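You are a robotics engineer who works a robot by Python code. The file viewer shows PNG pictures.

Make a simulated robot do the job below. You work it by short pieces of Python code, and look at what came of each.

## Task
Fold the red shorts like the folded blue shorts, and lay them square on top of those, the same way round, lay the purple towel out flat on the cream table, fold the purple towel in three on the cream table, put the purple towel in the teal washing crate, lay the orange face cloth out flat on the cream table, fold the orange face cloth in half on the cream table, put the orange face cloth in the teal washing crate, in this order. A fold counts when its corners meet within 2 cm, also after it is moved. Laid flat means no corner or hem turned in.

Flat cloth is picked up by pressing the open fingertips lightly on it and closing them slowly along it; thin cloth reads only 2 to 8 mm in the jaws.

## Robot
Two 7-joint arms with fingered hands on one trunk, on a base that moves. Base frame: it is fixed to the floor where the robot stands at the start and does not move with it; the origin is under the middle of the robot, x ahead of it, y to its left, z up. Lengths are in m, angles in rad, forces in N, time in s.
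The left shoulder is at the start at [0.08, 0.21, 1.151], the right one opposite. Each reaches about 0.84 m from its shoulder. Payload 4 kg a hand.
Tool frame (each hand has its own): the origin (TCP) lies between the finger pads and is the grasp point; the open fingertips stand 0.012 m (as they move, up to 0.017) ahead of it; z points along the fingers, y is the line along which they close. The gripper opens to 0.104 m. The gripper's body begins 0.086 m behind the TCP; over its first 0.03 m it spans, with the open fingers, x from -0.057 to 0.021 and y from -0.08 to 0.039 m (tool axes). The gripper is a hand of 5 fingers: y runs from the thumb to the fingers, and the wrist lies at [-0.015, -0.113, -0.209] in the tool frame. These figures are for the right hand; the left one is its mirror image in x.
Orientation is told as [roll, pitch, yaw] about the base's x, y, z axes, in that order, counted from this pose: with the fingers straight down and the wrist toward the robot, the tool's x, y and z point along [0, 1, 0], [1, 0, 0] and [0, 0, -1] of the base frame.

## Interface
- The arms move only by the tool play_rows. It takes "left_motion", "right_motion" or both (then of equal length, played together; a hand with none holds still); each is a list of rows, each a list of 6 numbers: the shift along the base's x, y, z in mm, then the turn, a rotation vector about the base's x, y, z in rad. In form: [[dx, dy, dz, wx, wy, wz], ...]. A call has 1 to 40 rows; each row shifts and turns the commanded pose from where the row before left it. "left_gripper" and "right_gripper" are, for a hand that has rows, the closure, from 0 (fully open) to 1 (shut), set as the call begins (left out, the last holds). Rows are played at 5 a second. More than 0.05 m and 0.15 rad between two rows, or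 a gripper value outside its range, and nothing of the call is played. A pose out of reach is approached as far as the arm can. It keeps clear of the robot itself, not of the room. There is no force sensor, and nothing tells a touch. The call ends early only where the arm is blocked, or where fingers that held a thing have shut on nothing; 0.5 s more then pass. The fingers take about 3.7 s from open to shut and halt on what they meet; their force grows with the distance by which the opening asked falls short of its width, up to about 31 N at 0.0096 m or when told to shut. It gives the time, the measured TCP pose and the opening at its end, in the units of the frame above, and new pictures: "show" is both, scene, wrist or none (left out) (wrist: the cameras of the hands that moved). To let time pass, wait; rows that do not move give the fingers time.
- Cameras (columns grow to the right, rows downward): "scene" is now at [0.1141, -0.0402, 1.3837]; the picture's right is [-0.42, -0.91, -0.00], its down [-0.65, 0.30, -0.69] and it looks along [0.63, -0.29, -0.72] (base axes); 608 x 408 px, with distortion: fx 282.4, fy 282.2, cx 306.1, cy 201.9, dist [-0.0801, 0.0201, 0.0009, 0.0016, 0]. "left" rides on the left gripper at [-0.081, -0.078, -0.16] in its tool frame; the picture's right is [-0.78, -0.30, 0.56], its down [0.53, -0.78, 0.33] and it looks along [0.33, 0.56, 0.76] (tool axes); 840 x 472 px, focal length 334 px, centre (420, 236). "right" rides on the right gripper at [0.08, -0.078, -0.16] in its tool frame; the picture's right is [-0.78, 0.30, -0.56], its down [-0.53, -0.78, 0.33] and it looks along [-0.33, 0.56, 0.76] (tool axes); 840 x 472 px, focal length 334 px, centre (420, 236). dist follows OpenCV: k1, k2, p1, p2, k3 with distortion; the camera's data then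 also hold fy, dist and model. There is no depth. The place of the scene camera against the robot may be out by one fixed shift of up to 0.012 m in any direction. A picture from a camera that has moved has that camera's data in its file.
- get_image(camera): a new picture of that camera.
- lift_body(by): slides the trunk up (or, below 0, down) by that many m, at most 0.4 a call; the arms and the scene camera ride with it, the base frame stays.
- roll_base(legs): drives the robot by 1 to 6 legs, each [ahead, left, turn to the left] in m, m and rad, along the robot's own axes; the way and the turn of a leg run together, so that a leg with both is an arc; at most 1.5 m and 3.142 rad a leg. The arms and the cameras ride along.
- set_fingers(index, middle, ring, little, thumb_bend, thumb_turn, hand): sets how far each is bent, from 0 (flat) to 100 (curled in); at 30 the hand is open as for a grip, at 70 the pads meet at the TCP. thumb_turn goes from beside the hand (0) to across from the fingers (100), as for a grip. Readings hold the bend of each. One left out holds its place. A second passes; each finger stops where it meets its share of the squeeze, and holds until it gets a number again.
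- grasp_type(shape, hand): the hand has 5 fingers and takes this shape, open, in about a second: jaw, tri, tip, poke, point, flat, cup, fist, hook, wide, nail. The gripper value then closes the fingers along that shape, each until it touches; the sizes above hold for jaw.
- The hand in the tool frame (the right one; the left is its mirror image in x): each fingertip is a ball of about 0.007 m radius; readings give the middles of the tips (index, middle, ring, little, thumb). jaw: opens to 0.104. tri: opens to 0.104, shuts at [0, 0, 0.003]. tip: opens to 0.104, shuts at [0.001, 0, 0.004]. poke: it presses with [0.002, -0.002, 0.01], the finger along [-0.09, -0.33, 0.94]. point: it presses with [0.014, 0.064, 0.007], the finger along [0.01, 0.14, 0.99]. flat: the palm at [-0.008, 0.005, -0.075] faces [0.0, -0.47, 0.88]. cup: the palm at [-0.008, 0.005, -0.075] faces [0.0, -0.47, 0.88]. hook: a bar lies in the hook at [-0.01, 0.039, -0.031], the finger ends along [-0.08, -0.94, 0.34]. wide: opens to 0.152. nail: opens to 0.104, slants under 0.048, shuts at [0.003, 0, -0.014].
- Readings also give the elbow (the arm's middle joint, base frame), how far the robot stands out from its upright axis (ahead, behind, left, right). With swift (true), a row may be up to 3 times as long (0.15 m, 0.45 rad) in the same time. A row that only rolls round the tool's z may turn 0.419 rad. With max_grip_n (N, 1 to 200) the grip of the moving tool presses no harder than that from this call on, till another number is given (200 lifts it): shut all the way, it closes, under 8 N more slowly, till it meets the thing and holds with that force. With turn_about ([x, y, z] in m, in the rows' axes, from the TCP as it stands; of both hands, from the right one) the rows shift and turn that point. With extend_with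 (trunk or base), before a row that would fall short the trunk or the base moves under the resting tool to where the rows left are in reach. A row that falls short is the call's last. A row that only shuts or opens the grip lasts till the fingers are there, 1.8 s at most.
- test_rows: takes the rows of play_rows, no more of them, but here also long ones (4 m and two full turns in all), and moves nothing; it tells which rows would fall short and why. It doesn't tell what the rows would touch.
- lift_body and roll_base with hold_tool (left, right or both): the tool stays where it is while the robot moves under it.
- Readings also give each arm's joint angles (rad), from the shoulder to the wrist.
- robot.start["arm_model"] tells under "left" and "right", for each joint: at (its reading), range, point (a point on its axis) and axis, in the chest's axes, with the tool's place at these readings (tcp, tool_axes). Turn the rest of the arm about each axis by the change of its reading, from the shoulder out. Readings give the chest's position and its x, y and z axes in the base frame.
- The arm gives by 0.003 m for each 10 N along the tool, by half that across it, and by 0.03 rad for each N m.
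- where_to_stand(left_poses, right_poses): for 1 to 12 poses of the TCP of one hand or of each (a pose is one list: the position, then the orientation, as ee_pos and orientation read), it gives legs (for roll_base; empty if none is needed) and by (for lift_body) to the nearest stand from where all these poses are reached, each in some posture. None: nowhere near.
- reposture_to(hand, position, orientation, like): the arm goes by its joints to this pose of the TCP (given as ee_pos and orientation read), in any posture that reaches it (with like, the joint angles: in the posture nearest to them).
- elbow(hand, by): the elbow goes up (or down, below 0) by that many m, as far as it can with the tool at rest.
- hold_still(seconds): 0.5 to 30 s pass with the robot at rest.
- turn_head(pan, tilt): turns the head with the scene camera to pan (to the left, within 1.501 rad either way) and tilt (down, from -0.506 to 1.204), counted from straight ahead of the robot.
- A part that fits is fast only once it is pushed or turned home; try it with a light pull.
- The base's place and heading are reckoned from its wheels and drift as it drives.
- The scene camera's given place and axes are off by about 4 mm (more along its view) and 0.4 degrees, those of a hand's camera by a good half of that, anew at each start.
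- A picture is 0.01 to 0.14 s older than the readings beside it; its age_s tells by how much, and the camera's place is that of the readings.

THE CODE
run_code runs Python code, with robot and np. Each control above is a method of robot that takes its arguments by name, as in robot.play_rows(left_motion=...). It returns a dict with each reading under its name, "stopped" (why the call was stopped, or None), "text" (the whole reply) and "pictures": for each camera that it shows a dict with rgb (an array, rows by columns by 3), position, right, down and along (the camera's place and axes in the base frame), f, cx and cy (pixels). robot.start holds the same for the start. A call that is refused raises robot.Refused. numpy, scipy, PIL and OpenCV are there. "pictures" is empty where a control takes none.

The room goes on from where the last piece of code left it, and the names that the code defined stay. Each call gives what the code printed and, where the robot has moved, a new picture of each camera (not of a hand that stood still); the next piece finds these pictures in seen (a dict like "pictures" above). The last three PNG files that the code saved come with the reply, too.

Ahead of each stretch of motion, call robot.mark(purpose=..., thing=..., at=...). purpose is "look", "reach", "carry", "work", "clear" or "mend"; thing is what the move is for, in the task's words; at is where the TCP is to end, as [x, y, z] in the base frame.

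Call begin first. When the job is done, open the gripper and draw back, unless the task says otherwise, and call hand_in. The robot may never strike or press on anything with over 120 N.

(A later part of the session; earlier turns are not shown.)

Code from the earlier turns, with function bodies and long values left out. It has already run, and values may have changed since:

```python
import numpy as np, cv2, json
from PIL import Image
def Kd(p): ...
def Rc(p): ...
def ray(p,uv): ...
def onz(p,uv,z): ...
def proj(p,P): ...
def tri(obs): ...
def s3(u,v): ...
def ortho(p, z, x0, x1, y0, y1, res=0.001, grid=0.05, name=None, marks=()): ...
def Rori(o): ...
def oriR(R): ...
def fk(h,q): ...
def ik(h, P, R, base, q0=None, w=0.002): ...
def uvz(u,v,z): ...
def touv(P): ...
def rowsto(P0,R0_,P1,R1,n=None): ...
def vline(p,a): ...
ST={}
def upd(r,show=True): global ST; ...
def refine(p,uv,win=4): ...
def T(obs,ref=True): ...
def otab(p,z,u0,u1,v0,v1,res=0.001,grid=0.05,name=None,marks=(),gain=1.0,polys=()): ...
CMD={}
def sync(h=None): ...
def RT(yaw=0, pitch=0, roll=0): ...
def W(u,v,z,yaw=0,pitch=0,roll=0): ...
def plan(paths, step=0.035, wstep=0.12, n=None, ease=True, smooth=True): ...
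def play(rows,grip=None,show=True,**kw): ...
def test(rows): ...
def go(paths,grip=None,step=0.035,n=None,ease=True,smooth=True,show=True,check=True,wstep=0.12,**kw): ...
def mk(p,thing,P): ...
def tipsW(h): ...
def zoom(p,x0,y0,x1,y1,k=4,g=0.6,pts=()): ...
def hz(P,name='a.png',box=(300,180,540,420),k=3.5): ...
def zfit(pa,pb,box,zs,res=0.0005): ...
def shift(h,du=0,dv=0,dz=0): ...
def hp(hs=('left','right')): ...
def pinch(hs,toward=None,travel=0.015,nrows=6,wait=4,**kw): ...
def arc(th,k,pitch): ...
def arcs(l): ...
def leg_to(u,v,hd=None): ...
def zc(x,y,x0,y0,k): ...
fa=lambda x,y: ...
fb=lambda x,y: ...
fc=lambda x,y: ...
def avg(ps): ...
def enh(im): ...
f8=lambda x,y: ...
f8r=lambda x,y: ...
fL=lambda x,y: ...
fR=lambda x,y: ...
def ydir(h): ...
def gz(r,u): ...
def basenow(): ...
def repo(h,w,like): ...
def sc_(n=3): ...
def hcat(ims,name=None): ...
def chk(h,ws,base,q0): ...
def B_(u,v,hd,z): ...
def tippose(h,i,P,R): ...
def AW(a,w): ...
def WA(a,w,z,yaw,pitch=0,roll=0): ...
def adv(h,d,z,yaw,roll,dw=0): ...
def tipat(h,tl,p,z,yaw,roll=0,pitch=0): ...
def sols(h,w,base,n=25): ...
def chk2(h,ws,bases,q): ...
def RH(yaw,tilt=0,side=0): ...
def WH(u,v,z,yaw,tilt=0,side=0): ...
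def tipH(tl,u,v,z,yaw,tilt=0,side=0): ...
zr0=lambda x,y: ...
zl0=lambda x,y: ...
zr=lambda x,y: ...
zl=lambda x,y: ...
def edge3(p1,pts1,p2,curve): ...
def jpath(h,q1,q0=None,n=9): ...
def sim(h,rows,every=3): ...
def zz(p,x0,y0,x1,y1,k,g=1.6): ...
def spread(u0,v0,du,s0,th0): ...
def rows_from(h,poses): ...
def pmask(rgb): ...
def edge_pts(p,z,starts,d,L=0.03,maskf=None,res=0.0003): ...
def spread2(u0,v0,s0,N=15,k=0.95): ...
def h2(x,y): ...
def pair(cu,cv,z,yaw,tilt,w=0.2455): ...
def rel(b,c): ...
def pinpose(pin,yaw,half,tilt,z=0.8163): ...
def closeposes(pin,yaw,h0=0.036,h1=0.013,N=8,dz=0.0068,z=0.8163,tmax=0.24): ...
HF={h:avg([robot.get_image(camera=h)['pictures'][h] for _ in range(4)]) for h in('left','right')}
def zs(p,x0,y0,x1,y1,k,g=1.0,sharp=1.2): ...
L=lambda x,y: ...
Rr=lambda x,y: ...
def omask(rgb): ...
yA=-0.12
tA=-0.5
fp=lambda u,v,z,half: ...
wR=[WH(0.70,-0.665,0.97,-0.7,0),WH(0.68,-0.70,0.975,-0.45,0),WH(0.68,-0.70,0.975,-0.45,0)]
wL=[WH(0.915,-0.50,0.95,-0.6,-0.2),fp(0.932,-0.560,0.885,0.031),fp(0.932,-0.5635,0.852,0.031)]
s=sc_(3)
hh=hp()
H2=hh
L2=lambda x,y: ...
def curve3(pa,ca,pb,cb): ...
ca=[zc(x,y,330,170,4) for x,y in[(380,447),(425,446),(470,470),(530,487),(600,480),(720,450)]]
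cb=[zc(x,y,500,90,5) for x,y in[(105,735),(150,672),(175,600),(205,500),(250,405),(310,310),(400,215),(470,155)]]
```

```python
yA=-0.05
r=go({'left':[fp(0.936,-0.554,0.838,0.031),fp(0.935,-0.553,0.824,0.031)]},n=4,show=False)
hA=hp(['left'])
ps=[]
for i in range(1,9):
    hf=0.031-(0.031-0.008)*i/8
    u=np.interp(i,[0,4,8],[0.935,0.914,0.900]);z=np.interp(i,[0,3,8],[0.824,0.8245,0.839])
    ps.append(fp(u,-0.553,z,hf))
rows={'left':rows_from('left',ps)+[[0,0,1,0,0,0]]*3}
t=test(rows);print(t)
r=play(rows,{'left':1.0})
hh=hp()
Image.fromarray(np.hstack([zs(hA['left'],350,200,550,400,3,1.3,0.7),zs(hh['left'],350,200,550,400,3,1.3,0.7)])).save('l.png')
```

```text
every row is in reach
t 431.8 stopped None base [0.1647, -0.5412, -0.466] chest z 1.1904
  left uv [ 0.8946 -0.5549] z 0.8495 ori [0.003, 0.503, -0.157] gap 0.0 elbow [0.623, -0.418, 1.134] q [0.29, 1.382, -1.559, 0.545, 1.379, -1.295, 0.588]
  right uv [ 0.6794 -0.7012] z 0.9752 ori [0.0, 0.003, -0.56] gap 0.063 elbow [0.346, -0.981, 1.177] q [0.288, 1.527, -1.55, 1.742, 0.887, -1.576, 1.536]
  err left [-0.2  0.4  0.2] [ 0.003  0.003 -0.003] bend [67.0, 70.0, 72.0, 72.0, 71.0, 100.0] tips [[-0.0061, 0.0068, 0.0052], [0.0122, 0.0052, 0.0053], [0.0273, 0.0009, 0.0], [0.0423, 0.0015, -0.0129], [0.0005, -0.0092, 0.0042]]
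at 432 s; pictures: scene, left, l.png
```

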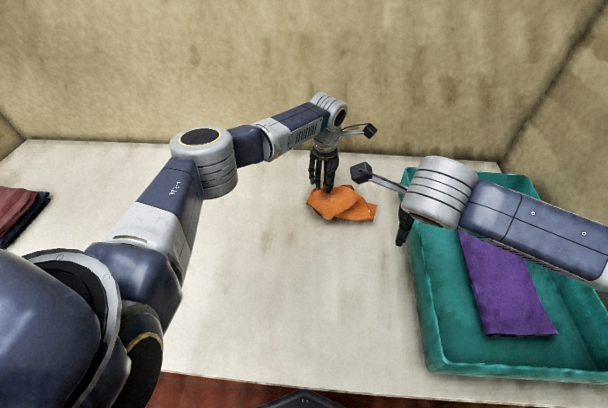

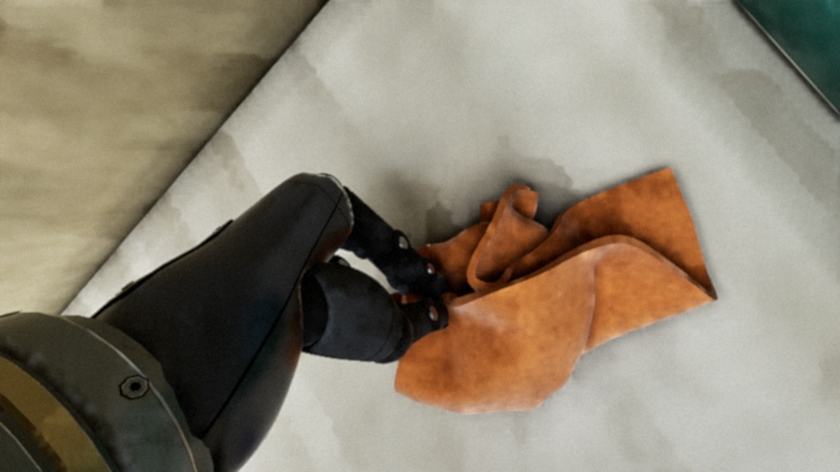

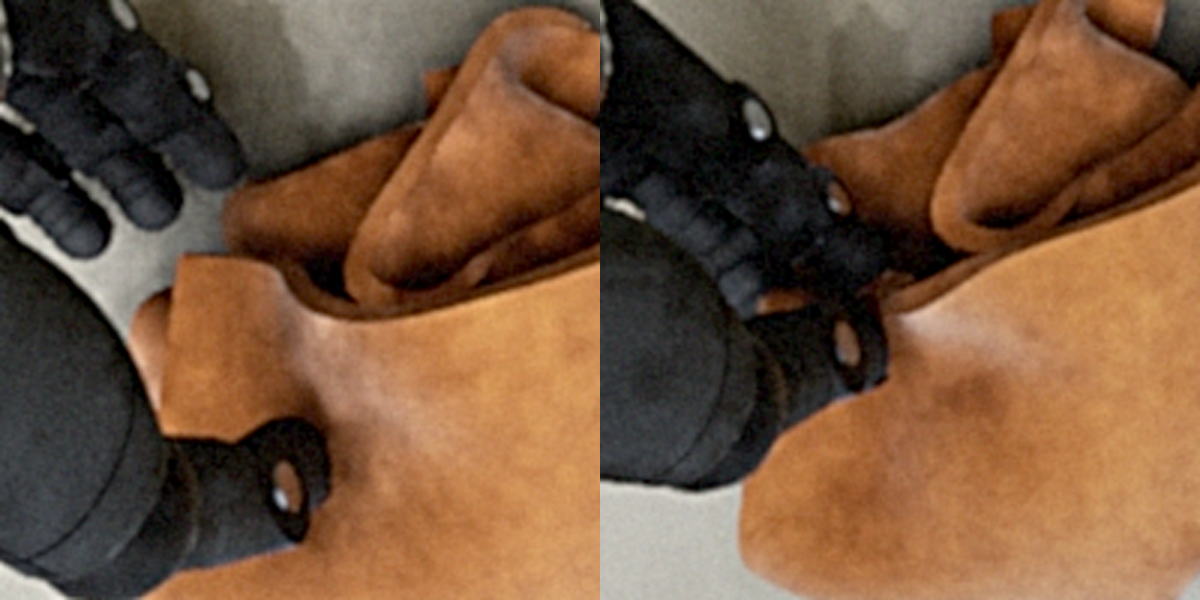

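```python
mk('work','orange face cloth',uvz(0.80,-0.50,1.0))
r=go({'left':[WH(0.880,-0.550,0.885,-0.05,-0.42),WH(0.850,-0.540,0.935,-0.05,-0.25)]},step=0.02)
s=sc_(3);hh=hp()
Image.fromarray(zs(hh['left'],330,170,700,450,3,1.3,0.7)).save('l.png')
Image.fromarray(zs(hh['right'],20,0,350,220,3,1.3,0.7)).save('r.png')
```

```text
t 434.9 stopped None base [0.1647, -0.5412, -0.466] chest z 1.1912
  left uv [ 0.8494 -0.5406] z 0.935 ori [0.005, 0.251, -0.155] gap 0.0 elbow [0.623, -0.322, 1.179] q [0.614, 1.527, -1.599, 1.292, 1.196, -1.323, 1.035]
  right uv [ 0.6794 -0.7011] z 0.9753 ori [0.0, 0.003, -0.56] gap 0.063 elbow [0.346, -0.981, 1.178] q [0.288, 1.525, -1.552, 1.74, 0.885, -1.574, 1.536]
  err left [-0.6 -0.6  0. ] [ 0.005  0.    -0.001] bend [66.0, 71.0, 72.0, 72.0, 70.0, 100.0] tips [[-0.0067, 0.0061, 0.0045], [0.0126, 0.0005, 0.0035], [0.0273, 0.0009, 0.0], [0.0423, 0.0015, -0.0129], [0.0002, -0.0067, 0.0026]]
at 435 s; pictures: scene, left, l.png, r.png
```

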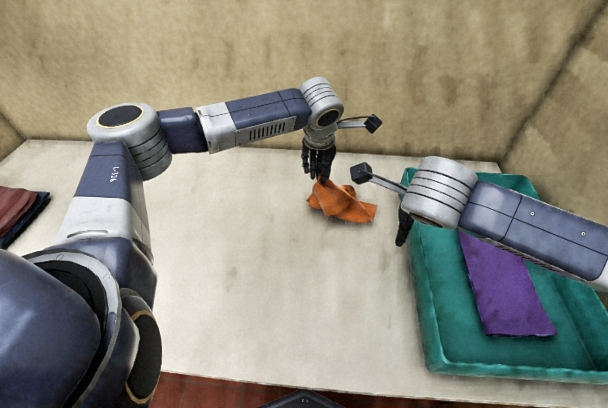

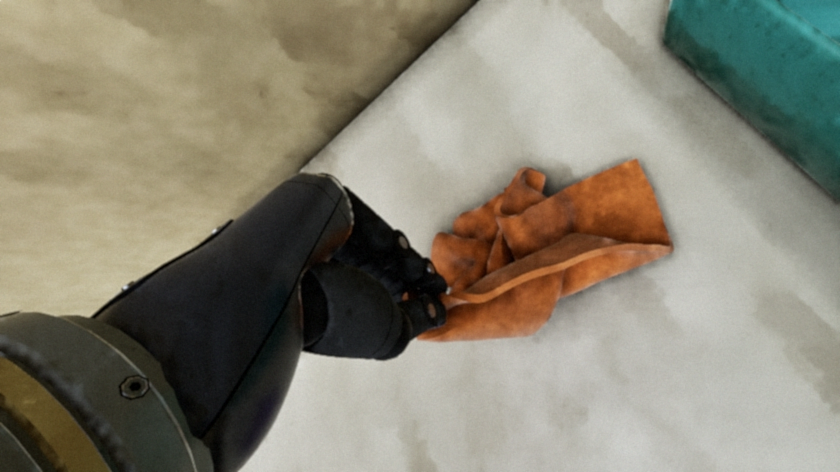

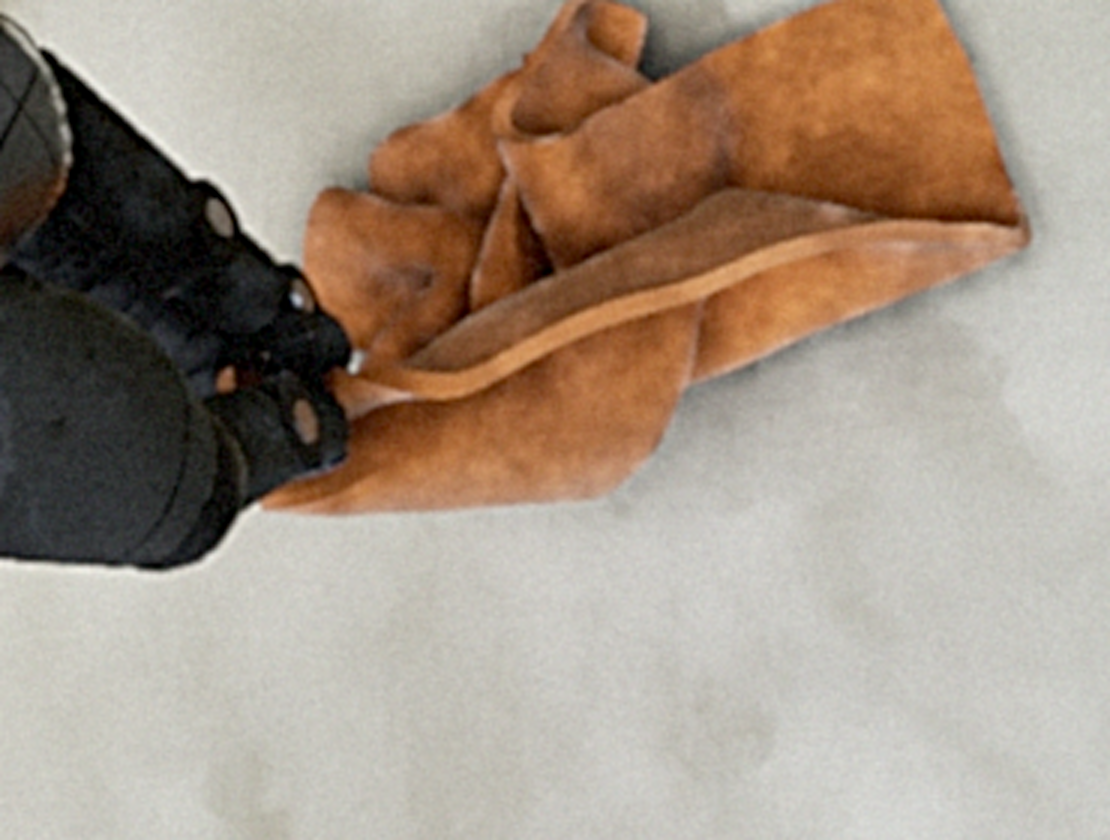

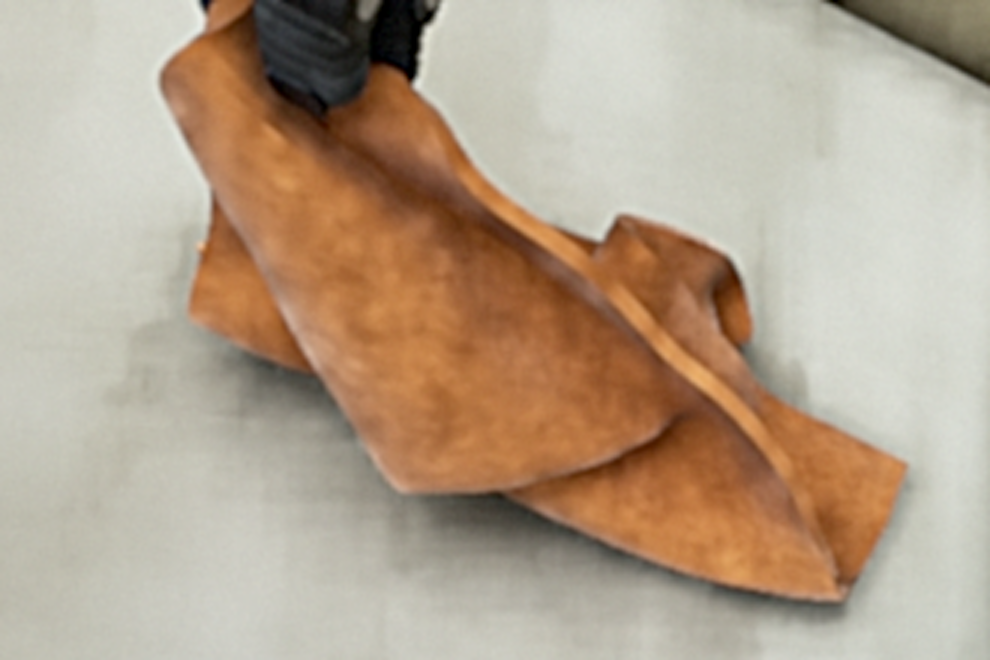

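```python
H3=hh
print('B',touv(onz(H3['left'],(637,159),0.804)),'BC',[touv(onz(H3['left'],p,0.805)).round(4).tolist() for p in[(610,170),(585,180),(565,188)]],'BA',[touv(onz(H3['left'],p,0.805)).round(4).tolist() for p in[(652,195),(668,235)]])
b=B_(0.24,-0.47,0.15,1.191)
chk2('left',[tuple(CMD['left']),WH(0.785,-0.545,0.93,0,0)],[b]*2,ST['left_joint angles'])
chk2('right',[tuple(CMD['right']),WH(0.80,-0.70,0.93,0.4,0),WH(0.87,-0.66,0.86,1.1,0),WH(0.87,-0.66,0.813,1.1,0)],[b]*4,ST['right_joint angles'])
```

```text
B [ 0.8755 -0.7007] BC [[0.8802, -0.6811], [0.8853, -0.6623], [0.8895, -0.6464]] BA [[0.8457, -0.6907], [0.815, -0.6803]]
left [ 0.85 -0.54] 0.935 [-0.42  1.52 -1.54  0.44  1.27 -1.23  0.71] 0.0001 elb [ 0.5787 -0.3101] 1.175 wr [ 0.7937 -0.52  ] 1.168
left [ 0.785 -0.545] 0.93 [-0.2   1.49 -1.65  1.16  0.9  -1.27  1.34] 0.0 elb [ 0.5848 -0.2441] 1.169 wr [ 0.6702 -0.5306] 1.139
right [ 0.68 -0.7 ] 0.975 [ 1.28  1.52 -1.59  2.25  0.88 -1.59  1.56] 0.0 elb [ 0.4594 -0.943 ] 1.178 wr [ 0.5705 -0.6646] 1.183
right [ 0.8 -0.7] 0.93 [ 1.27  1.33 -1.55  1.69  1.22 -0.98  0.2 ] 0.0001 elb [ 0.4584 -0.9341] 1.12 wr [ 0.7001 -0.7587] 1.14
right [ 0.87 -0.66] 0.86 [ 0.85  1.17 -1.33  0.99  1.63 -1.14 -0.99] 0.0001 elb [ 0.5448 -0.8566] 1.07 wr [ 0.8322 -0.7645] 1.071
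right [ 0.87 -0.66] 0.813 [ 0.83  1.09 -1.34  0.9   1.63 -1.08 -1.08] 0.0 elb [ 0.5425 -0.8448] 1.05 wr [ 0.8309 -0.7695] 1.021
at 435 s; pictures: none, as the robot has not moved
```

```python
mk('reach','orange face cloth',uvz(0.868,-0.661,0.813))
r=go({'right':[WH(0.735,-0.715,0.96,0.0,0),WH(0.785,-0.72,0.94,0.5,0)]},grip={'right':0.57},step=0.03,wstep=0.12)
r=robot.turn_head(pan=-0.05,tilt=0.85);upd(r,False)
r=robot.roll_base(legs=[leg_to(0.235,-0.48,0.13)],hold_tool='both');upd(r);sync();print(r['stopped'])
s=sc_(3);hh=hp()
print('B',touv(onz(hh['left'],(637,159),0.804)))
a=otab(hh['left'],0.805,0.76,0.96,-0.76,-0.5,res=0.0004,grid=0.02,gain=1.1)
b=otab(hh['right'],0.805,0.76,0.96,-0.76,-0.5,res=0.0004,grid=0.02,gain=1.1)
Image.fromarray(np.hstack([a,b])).save('o.png')
```

```text
t 437.3 stopped None base [0.1647, -0.5412, -0.466] chest z 1.1906
  left uv [ 0.8499 -0.5407] z 0.9347 ori [0.005, 0.251, -0.155] gap 0.0 elbow [0.623, -0.322, 1.179] q [0.616, 1.529, -1.599, 1.292, 1.196, -1.323, 1.035]
  right uv [ 0.7854 -0.7208] z 0.9402 ori [0.007, 0.0, 0.391] gap 0.0448 elbow [0.333, -0.9879, 1.142] q [0.335, 1.415, -1.489, 1.197, 1.403, -0.941, -0.005]
  err right [ 0.3 -0.8  0.2] [ 0.006  0.003 -0.004] bend [53.0, 52.0, 53.0, 53.0, 52.0, 100.0] tips [[0.0069, 0.0283, 0.0046], [-0.011, 0.0299, 0.0038], [-0.0271, 0.0296, -0.0009], [-0.0427, 0.0317, -0.0117], [0.0005, -0.0302, 0.0023]]
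t 443.2 stopped None base [0.1824, -0.4956, 0.021] chest z 1.19
  left uv [ 0.8498 -0.5418] z 0.9346 ori [0.002, 0.25, -0.152] gap 0.0 elbow [0.548, -0.363, 1.174] q [-0.351, 1.52, -1.536, 0.527, 1.246, -1.244, 0.749]
  right uv [ 0.7846 -0.721 ] z 0.9401 ori [0.003, 0.0, 0.4] gap 0.0448 elbow [0.336, -0.993, 1.134] q [1.295, 1.382, -1.545, 1.686, 1.379, -0.969, 0.012]
None
B [ 0.8768 -0.702 ]
at 443 s; pictures: scene, right, o.png
```

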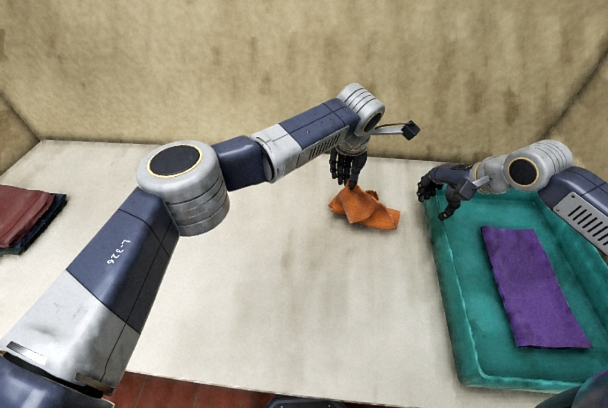

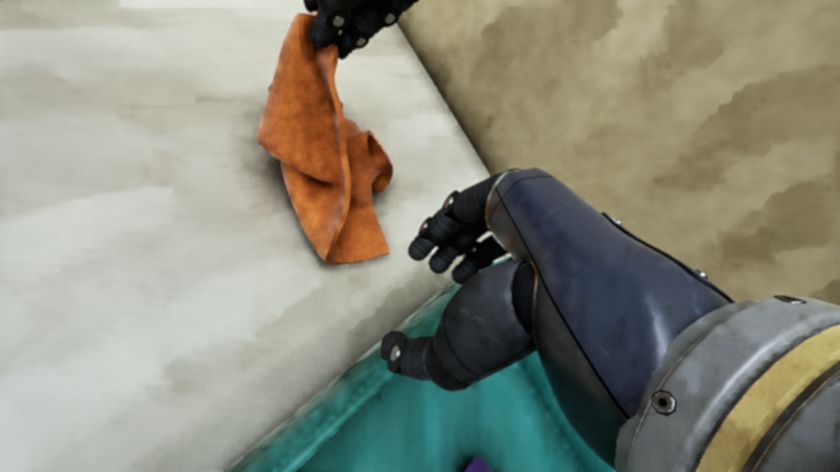

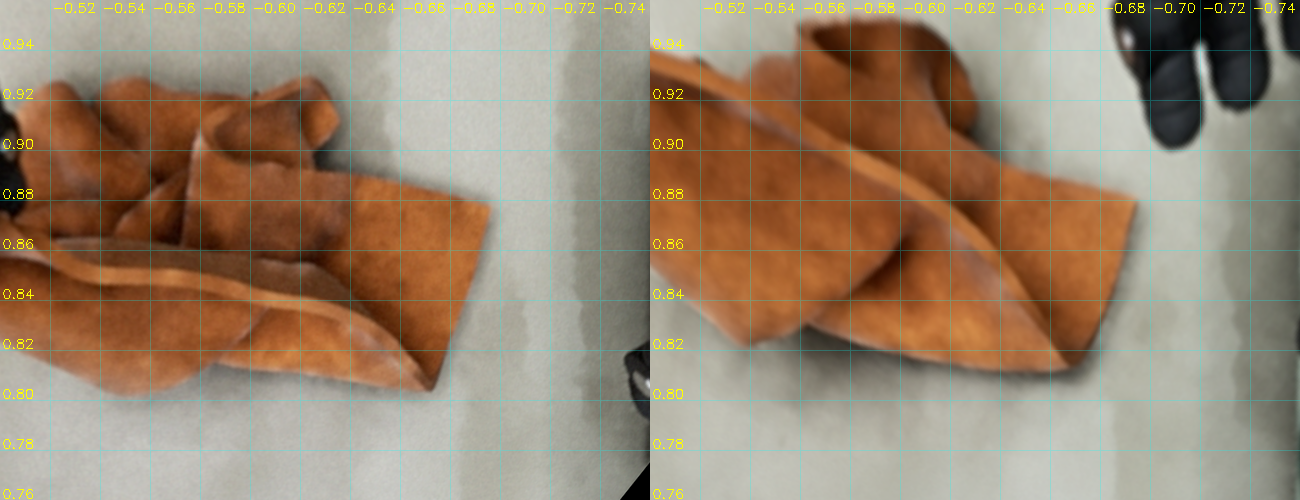

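```python
yB=1.31
thB=(0.8575,-0.6828)
pB=lambda z: tipH((0,-0.030,0.003),thB[0],thB[1],z,yB,0.02)
wl=[WH(0.845,-0.541,0.934,-0.05,-0.23),WH(0.828,-0.541,0.931,-0.05,-0.17),WH(0.812,-0.541,0.927,-0.05,-0.10)]
wr=[WH(0.840,-0.690,0.905,1.0,0.0),pB(0.862),pB(0.834)]
r=go({'left':wl,'right':wr},step=0.025,wstep=0.1)
s=sc_(2);hh=hp()
a=otab(hh['left'],0.805,0.76,0.96,-0.76,-0.5,res=0.0004,grid=0.02,gain=1.1)
b=otab(hh['right'],0.805,0.76,0.96,-0.76,-0.5,res=0.0004,grid=0.02,gain=1.1,marks=[touv(t) for t in tipsW('right')])
Image.fromarray(np.hstack([a,b])).save('o.png')
print([ (touv(t).round(4).tolist(),round(t[2],4)) for t in tipsW('right')])
```

```text
t 446.6 stopped None base [0.1825, -0.4957, 0.021] chest z 1.1906
  left uv [ 0.8114 -0.5384] z 0.9273 ori [0.002, 0.101, -0.152] gap 0.0 elbow [0.557, -0.309, 1.172] q [-0.168, 1.503, -1.621, 1.012, 1.052, -1.222, 1.114]
  right uv [ 0.8645 -0.6522] z 0.8383 ori [0.002, -0.024, 1.206] gap 0.0448 elbow [0.465, -0.903, 1.078] q [0.738, 1.199, -1.398, 0.826, 1.824, -1.182, -1.276]
  err left [-0.3  2.6  0.3] [0.002 0.001 0.003] bend [66.0, 71.0, 72.0, 72.0, 70.0, 100.0] tips [[-0.0067, 0.0061, 0.0045], [0.0126, 0.0005, 0.0035], [0.0273, 0.0009, 0.0], [0.0423, 0.0015, -0.0129], [0.0002, -0.0067, 0.0026]]
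  err right [-0.5  1.8  0.7] [0.004 0.    0.001] bend [53.0, 52.0, 53.0, 53.0, 52.0, 100.0] tips [[0.0069, 0.0283, 0.0046], [-0.011, 0.0299, 0.0038], [-0.0271, 0.0296, -0.0009], [-0.0427, 0.0317, -0.0117], [0.0005, -0.0302, 0.0023]]
[([0.8651, -0.623], np.float64(0.8344)), ([0.8828, -0.626], np.float64(0.8352)), ([0.8983, -0.6306], np.float64(0.8399)), ([0.9139, -0.6328], np.float64(0.8507)), ([0.8563, -0.6812], np.float64(0.8353))]
at 447 s; pictures: scene, right, left, o.png
```

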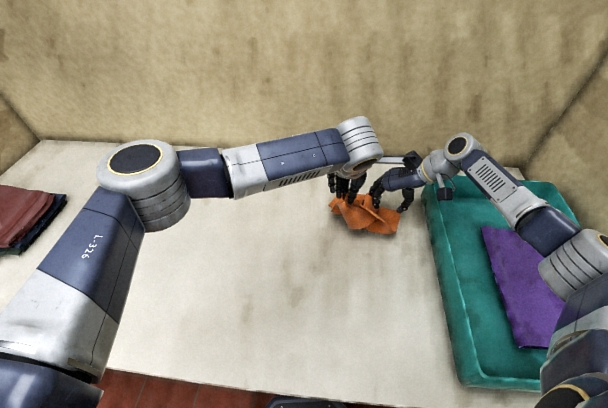

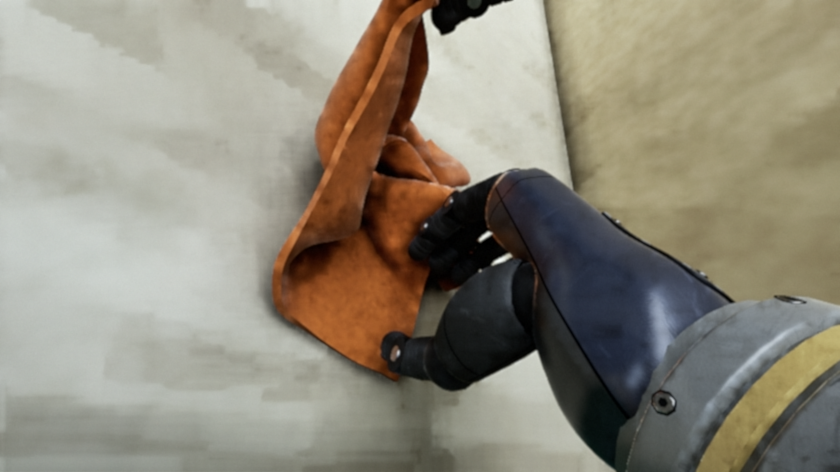

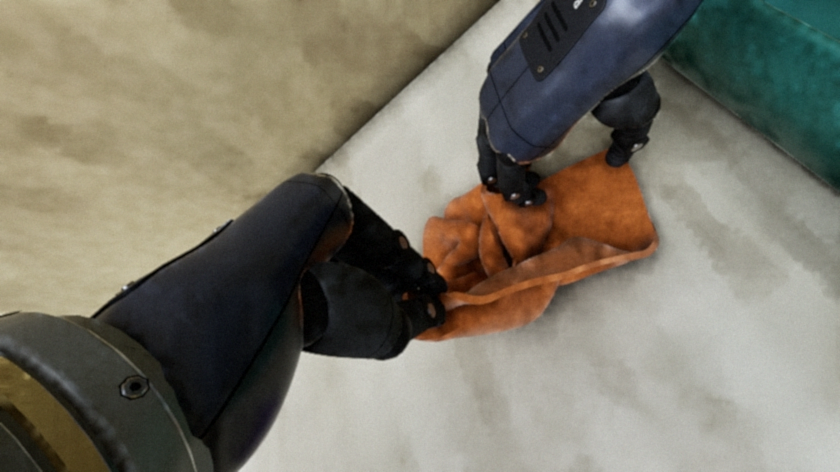

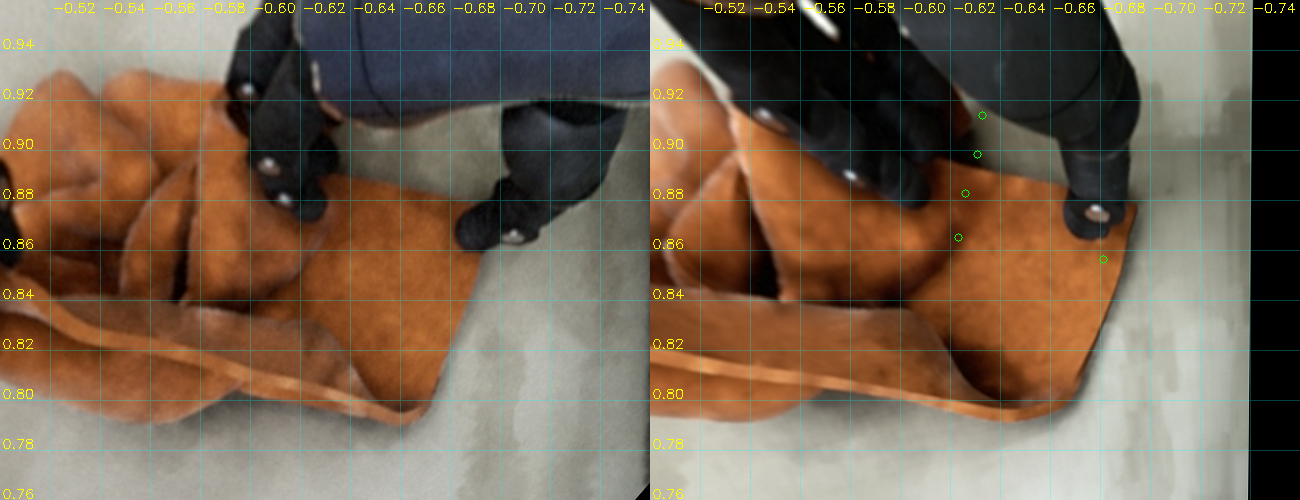

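```python
thB=(0.8580,-0.6845)
r=go({'right':[pB(0.820),pB(0.8098)]},n=4)
hB=hp(['right'])
print([ (touv(t).round(4).tolist(),round(t[2],4)) for t in tipsW('right')])
if abs(ST['right_ee_pos'][2]-CMD['right'][0][2])<0.005:
    r=pinch(['right'],'fingers',0.012,6,3)
hh=hp()
Image.fromarray(np.hstack([zs(hB['right'],260,160,490,420,2.6,1.3,0.7),zs(hh['right'],260,160,490,420,2.6,1.3,0.7)])).save('r.png')
Image.fromarray(zs(hh['left'],400,100,700,360,3,1.3,0.7)).save('l.png')
```

```text
t 447.8 stopped None base [0.1824, -0.4957, 0.021] chest z 1.1908
  left uv [ 0.8107 -0.5385] z 0.9277 ori [0.002, 0.101, -0.152] gap 0.0 elbow [0.557, -0.309, 1.171] q [-0.168, 1.503, -1.621, 1.011, 1.052, -1.22, 1.112]
  right uv [ 0.8656 -0.6533] z 0.8186 ori [0.0, -0.033, 1.208] gap 0.0448 elbow [0.466, -0.895, 1.068] q [0.714, 1.162, -1.381, 0.761, 1.82, -1.169, -1.337]
  err right [0.2 2.3 5.2] [ 0.012 -0.005  0.003] bend [53.0, 53.0, 53.0, 53.0, 52.0, 100.0] tips [[0.0069, 0.0283, 0.0046], [-0.0112, 0.0295, 0.0033], [-0.0271, 0.0296, -0.0009], [-0.0427, 0.0317, -0.0117], [0.0005, -0.0302, 0.0023]]
[([0.8662, -0.624], np.float64(0.8149)), ([0.884, -0.6275], np.float64(0.8163)), ([0.8994, -0.6316], np.float64(0.8205)), ([0.9149, -0.6339], np.float64(0.8313)), ([0.8575, -0.6823], np.float64(0.8153))]
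at 448 s; pictures: scene, right, r.png, l.png
```

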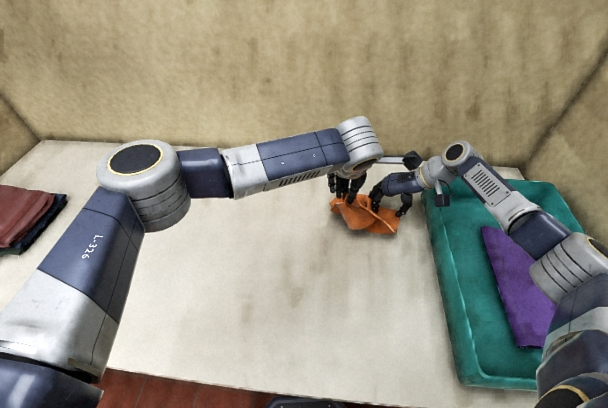

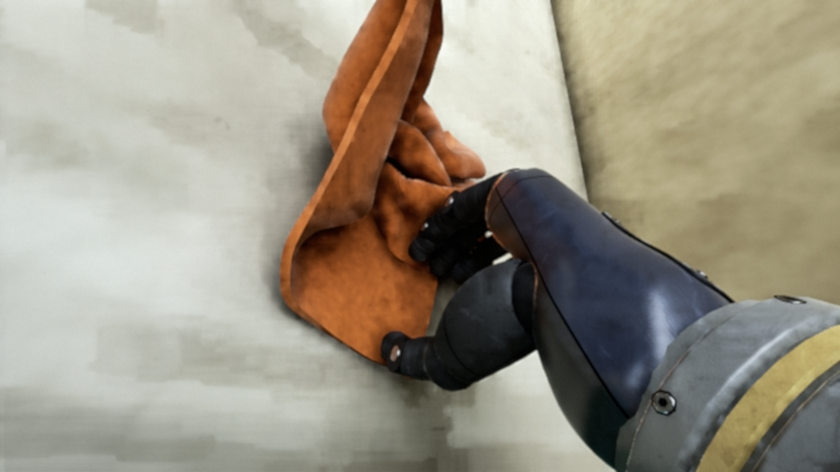

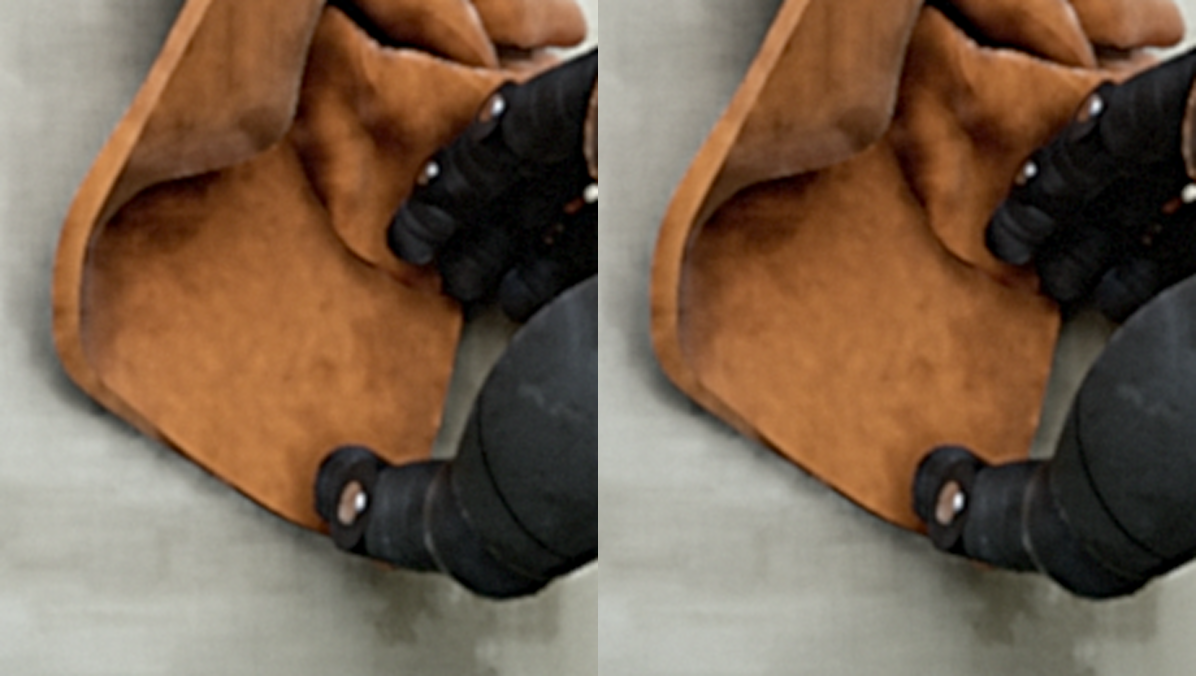

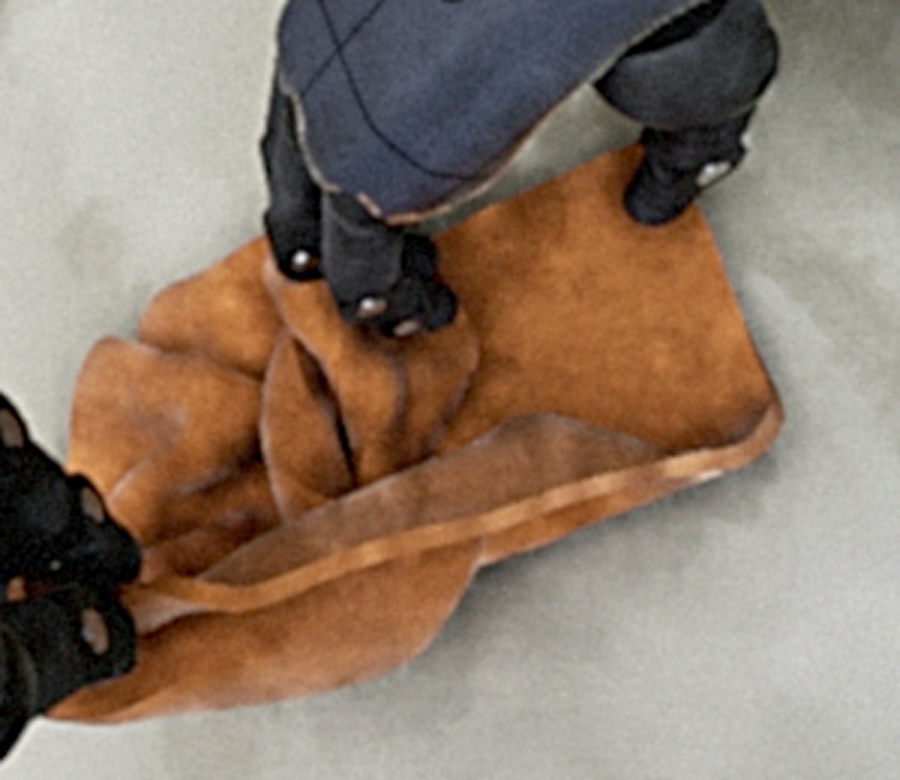

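```python
fB=np.array([0.8735,-0.6275])   # finger-side reference on the thumb's line
dB=np.array([np.cos(yB),np.sin(yB)])
def pF(half,zf,zt,back=0.0,tmax=0.22):
    th=min(tmax,(zf-zt+0.0015)/(2*half)); q=fB-dB*back
    return tipH((0,half,0.004),q[0],q[1],zf,yB,th)
r=go({'right':[pF(0.0298,0.8135,0.8088)]},n=2)
print([ (touv(t).round(4).tolist(),round(t[2],4)) for t in tipsW('right')])
ps=[pF(0.0298-(0.0298-0.010)*i/7,0.8135-0.001*i/7,0.8088,0.004*i/7) for i in range(1,8)]
r=play({'right':rows_from('right',ps)+[[0]*6]*3},{'right':1.0})
print([ (touv(t).round(4).tolist(),round(t[2],4)) for t in tipsW('right')])
hh=hp()
Image.fromarray(zs(hh['right'],260,160,490,420,3.5,1.3,0.7)).save('r.png')
Image.fromarray(zs(hh['left'],400,100,700,360,3,1.3,0.7)).save('l.png')
```

```text
t 448.5 stopped None base [0.1825, -0.4957, 0.021] chest z 1.1906
  left uv [ 0.8108 -0.5387] z 0.9275 ori [0.002, 0.101, -0.152] gap 0.0 elbow [0.557, -0.309, 1.171] q [-0.169, 1.503, -1.621, 1.009, 1.052, -1.22, 1.112]
  right uv [ 0.8657 -0.6546] z 0.8176 ori [-0.005, -0.112, 1.209] gap 0.0448 elbow [0.458, -0.897, 1.058] q [0.738, 1.127, -1.337, 0.747, 1.859, -1.178, -1.414]
  err right [0.1 2.  3.2] [ 0.006 -0.007  0.003] bend [53.0, 53.0, 53.0, 53.0, 52.0, 100.0] tips [[0.0069, 0.0283, 0.0046], [-0.0112, 0.0295, 0.0033], [-0.0271, 0.0296, -0.0009], [-0.0427, 0.0317, -0.0117], [0.0005, -0.0302, 0.0023]]
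[([0.8663, -0.6251], np.float64(0.8162)), ([0.8841, -0.6287], np.float64(0.8177)), ([0.8993, -0.6331], np.float64(0.8219)), ([0.9146, -0.6362], np.float64(0.833)), ([0.8576, -0.6832], np.float64(0.8119))]
t 451.0 stopped None base [0.1825, -0.4957, 0.021] chest z 1.1906
  left uv [ 0.8111 -0.5386] z 0.9274 ori [0.002, 0.101, -0.152] gap 0.0 elbow [0.557, -0.309, 1.171] q [-0.169, 1.503, -1.621, 1.009, 1.052, -1.22, 1.112]
  right uv [ 0.87   -0.6403] z 0.8179 ori [-0.005, -0.223, 1.204] gap 0.0 elbow [0.455, -0.89, 1.044] q [0.728, 1.082, -1.267, 0.709, 1.916, -1.182, -1.497]
  err right [0.4 1.3 3.7] [ 0.001 -0.006 -0.002] bend [69.0, 70.0, 72.0, 72.0, 70.0, 100.0] tips [[0.0054, 0.0038, 0.0054], [-0.0107, 0.0046, 0.0059], [-0.0278, -0.0002, 0.0012], [-0.0427, 0.0017, -0.0123], [-0.0013, -0.0112, 0.0047]]
[([0.8661, -0.6342], np.float64(0.8134)), ([0.8819, -0.6375], np.float64(0.8132)), ([0.8969, -0.6475], np.float64(0.8168)), ([0.9109, -0.6525], np.float64(0.8305)), ([0.8687, -0.6502], np.float64(0.8108))]
at 451 s; pictures: scene, right, r.png, l.png
```

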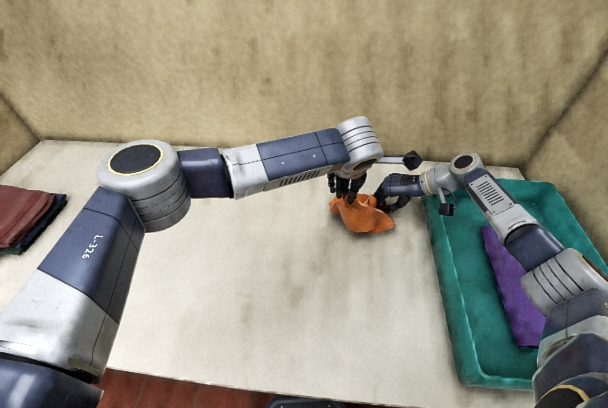

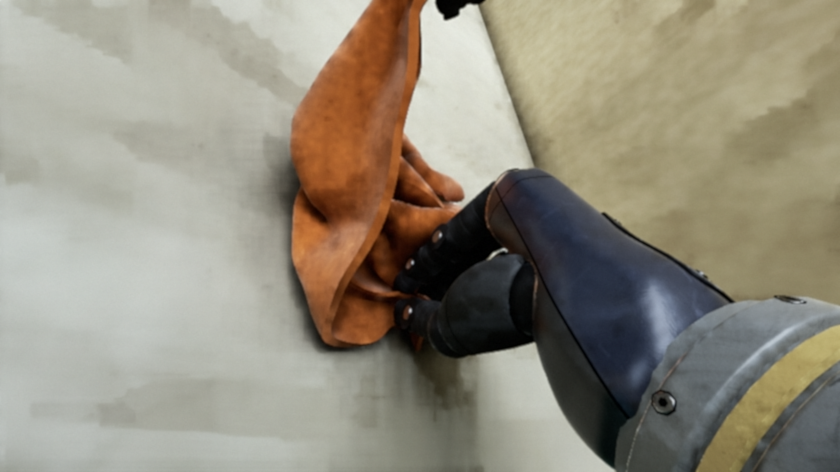

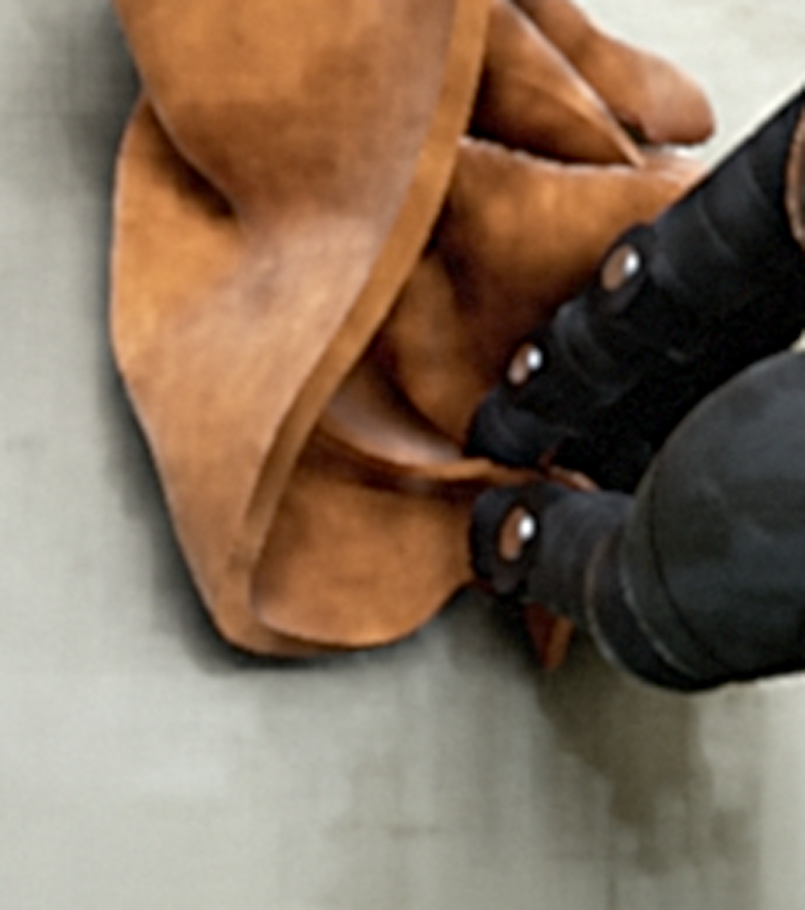

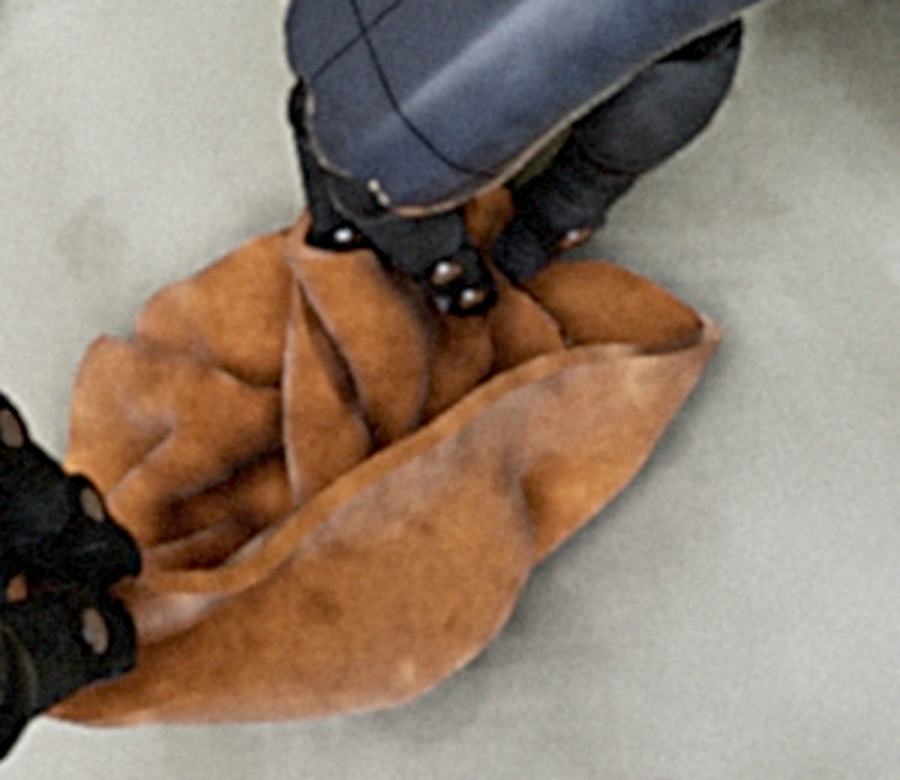

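```python
mk('work','orange face cloth',uvz(0.79,-0.60,1.02))
wl=[WH(0.810,-0.535,0.935,-0.07,-0.10),WH(0.80,-0.50,0.965,-0.15,-0.05),WH(0.79,-0.435,1.02,-0.15,0.0)]
wr=[WH(0.866,-0.645,0.850,1.25,0.15),WH(0.84,-0.660,0.935,0.85,0.05),WH(0.805,-0.625,1.02,0.5,0.0)]
r=go({'left':wl,'right':wr},step=0.025,wstep=0.1)
s=sc_(3);hh=hp()
Image.fromarray(zs(s,240,100,440,280,5,1.2,0.7)).save('s.png')
```

```text
t 454.1 stopped None base [0.1825, -0.4957, 0.021] chest z 1.1904
  left uv [ 0.7892 -0.4323] z 1.021 ori [0.002, 0.005, -0.255] gap 0.0 elbow [0.539, -0.183, 1.218] q [0.26, 1.667, -1.527, 1.473, 1.126, -1.255, 1.011]
  right uv [ 0.805  -0.6235] z 1.0213 ori [-0.004, -0.005, 0.393] gap 0.0 elbow [0.415, -0.968, 1.201] q [1.016, 1.614, -1.461, 1.682, 1.412, -1.056, 0.349]
  err left [-0.6  2.8  1. ] [ 0.003  0.004 -0.   ] bend [66.0, 71.0, 72.0, 72.0, 70.0, 100.0] tips [[-0.0067, 0.0061, 0.0045], [0.0126, 0.0005, 0.0035], [0.0273, 0.0009, 0.0], [0.0423, 0.0015, -0.0129], [0.0002, -0.0067, 0.0026]]
  err right [0.1 1.5 1.3] [-0.002 -0.006 -0.002] bend [69.0, 68.0, 71.0, 72.0, 70.0, 100.0] tips [[0.0076, 0.0031, 0.0037], [-0.011, 0.0065, 0.007], [-0.0281, 0.0007, 0.0002], [-0.0427, 0.0017, -0.0123], [-0.001, -0.0095, 0.0033]]
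at 454 s; pictures: scene, right, left, s.png
```

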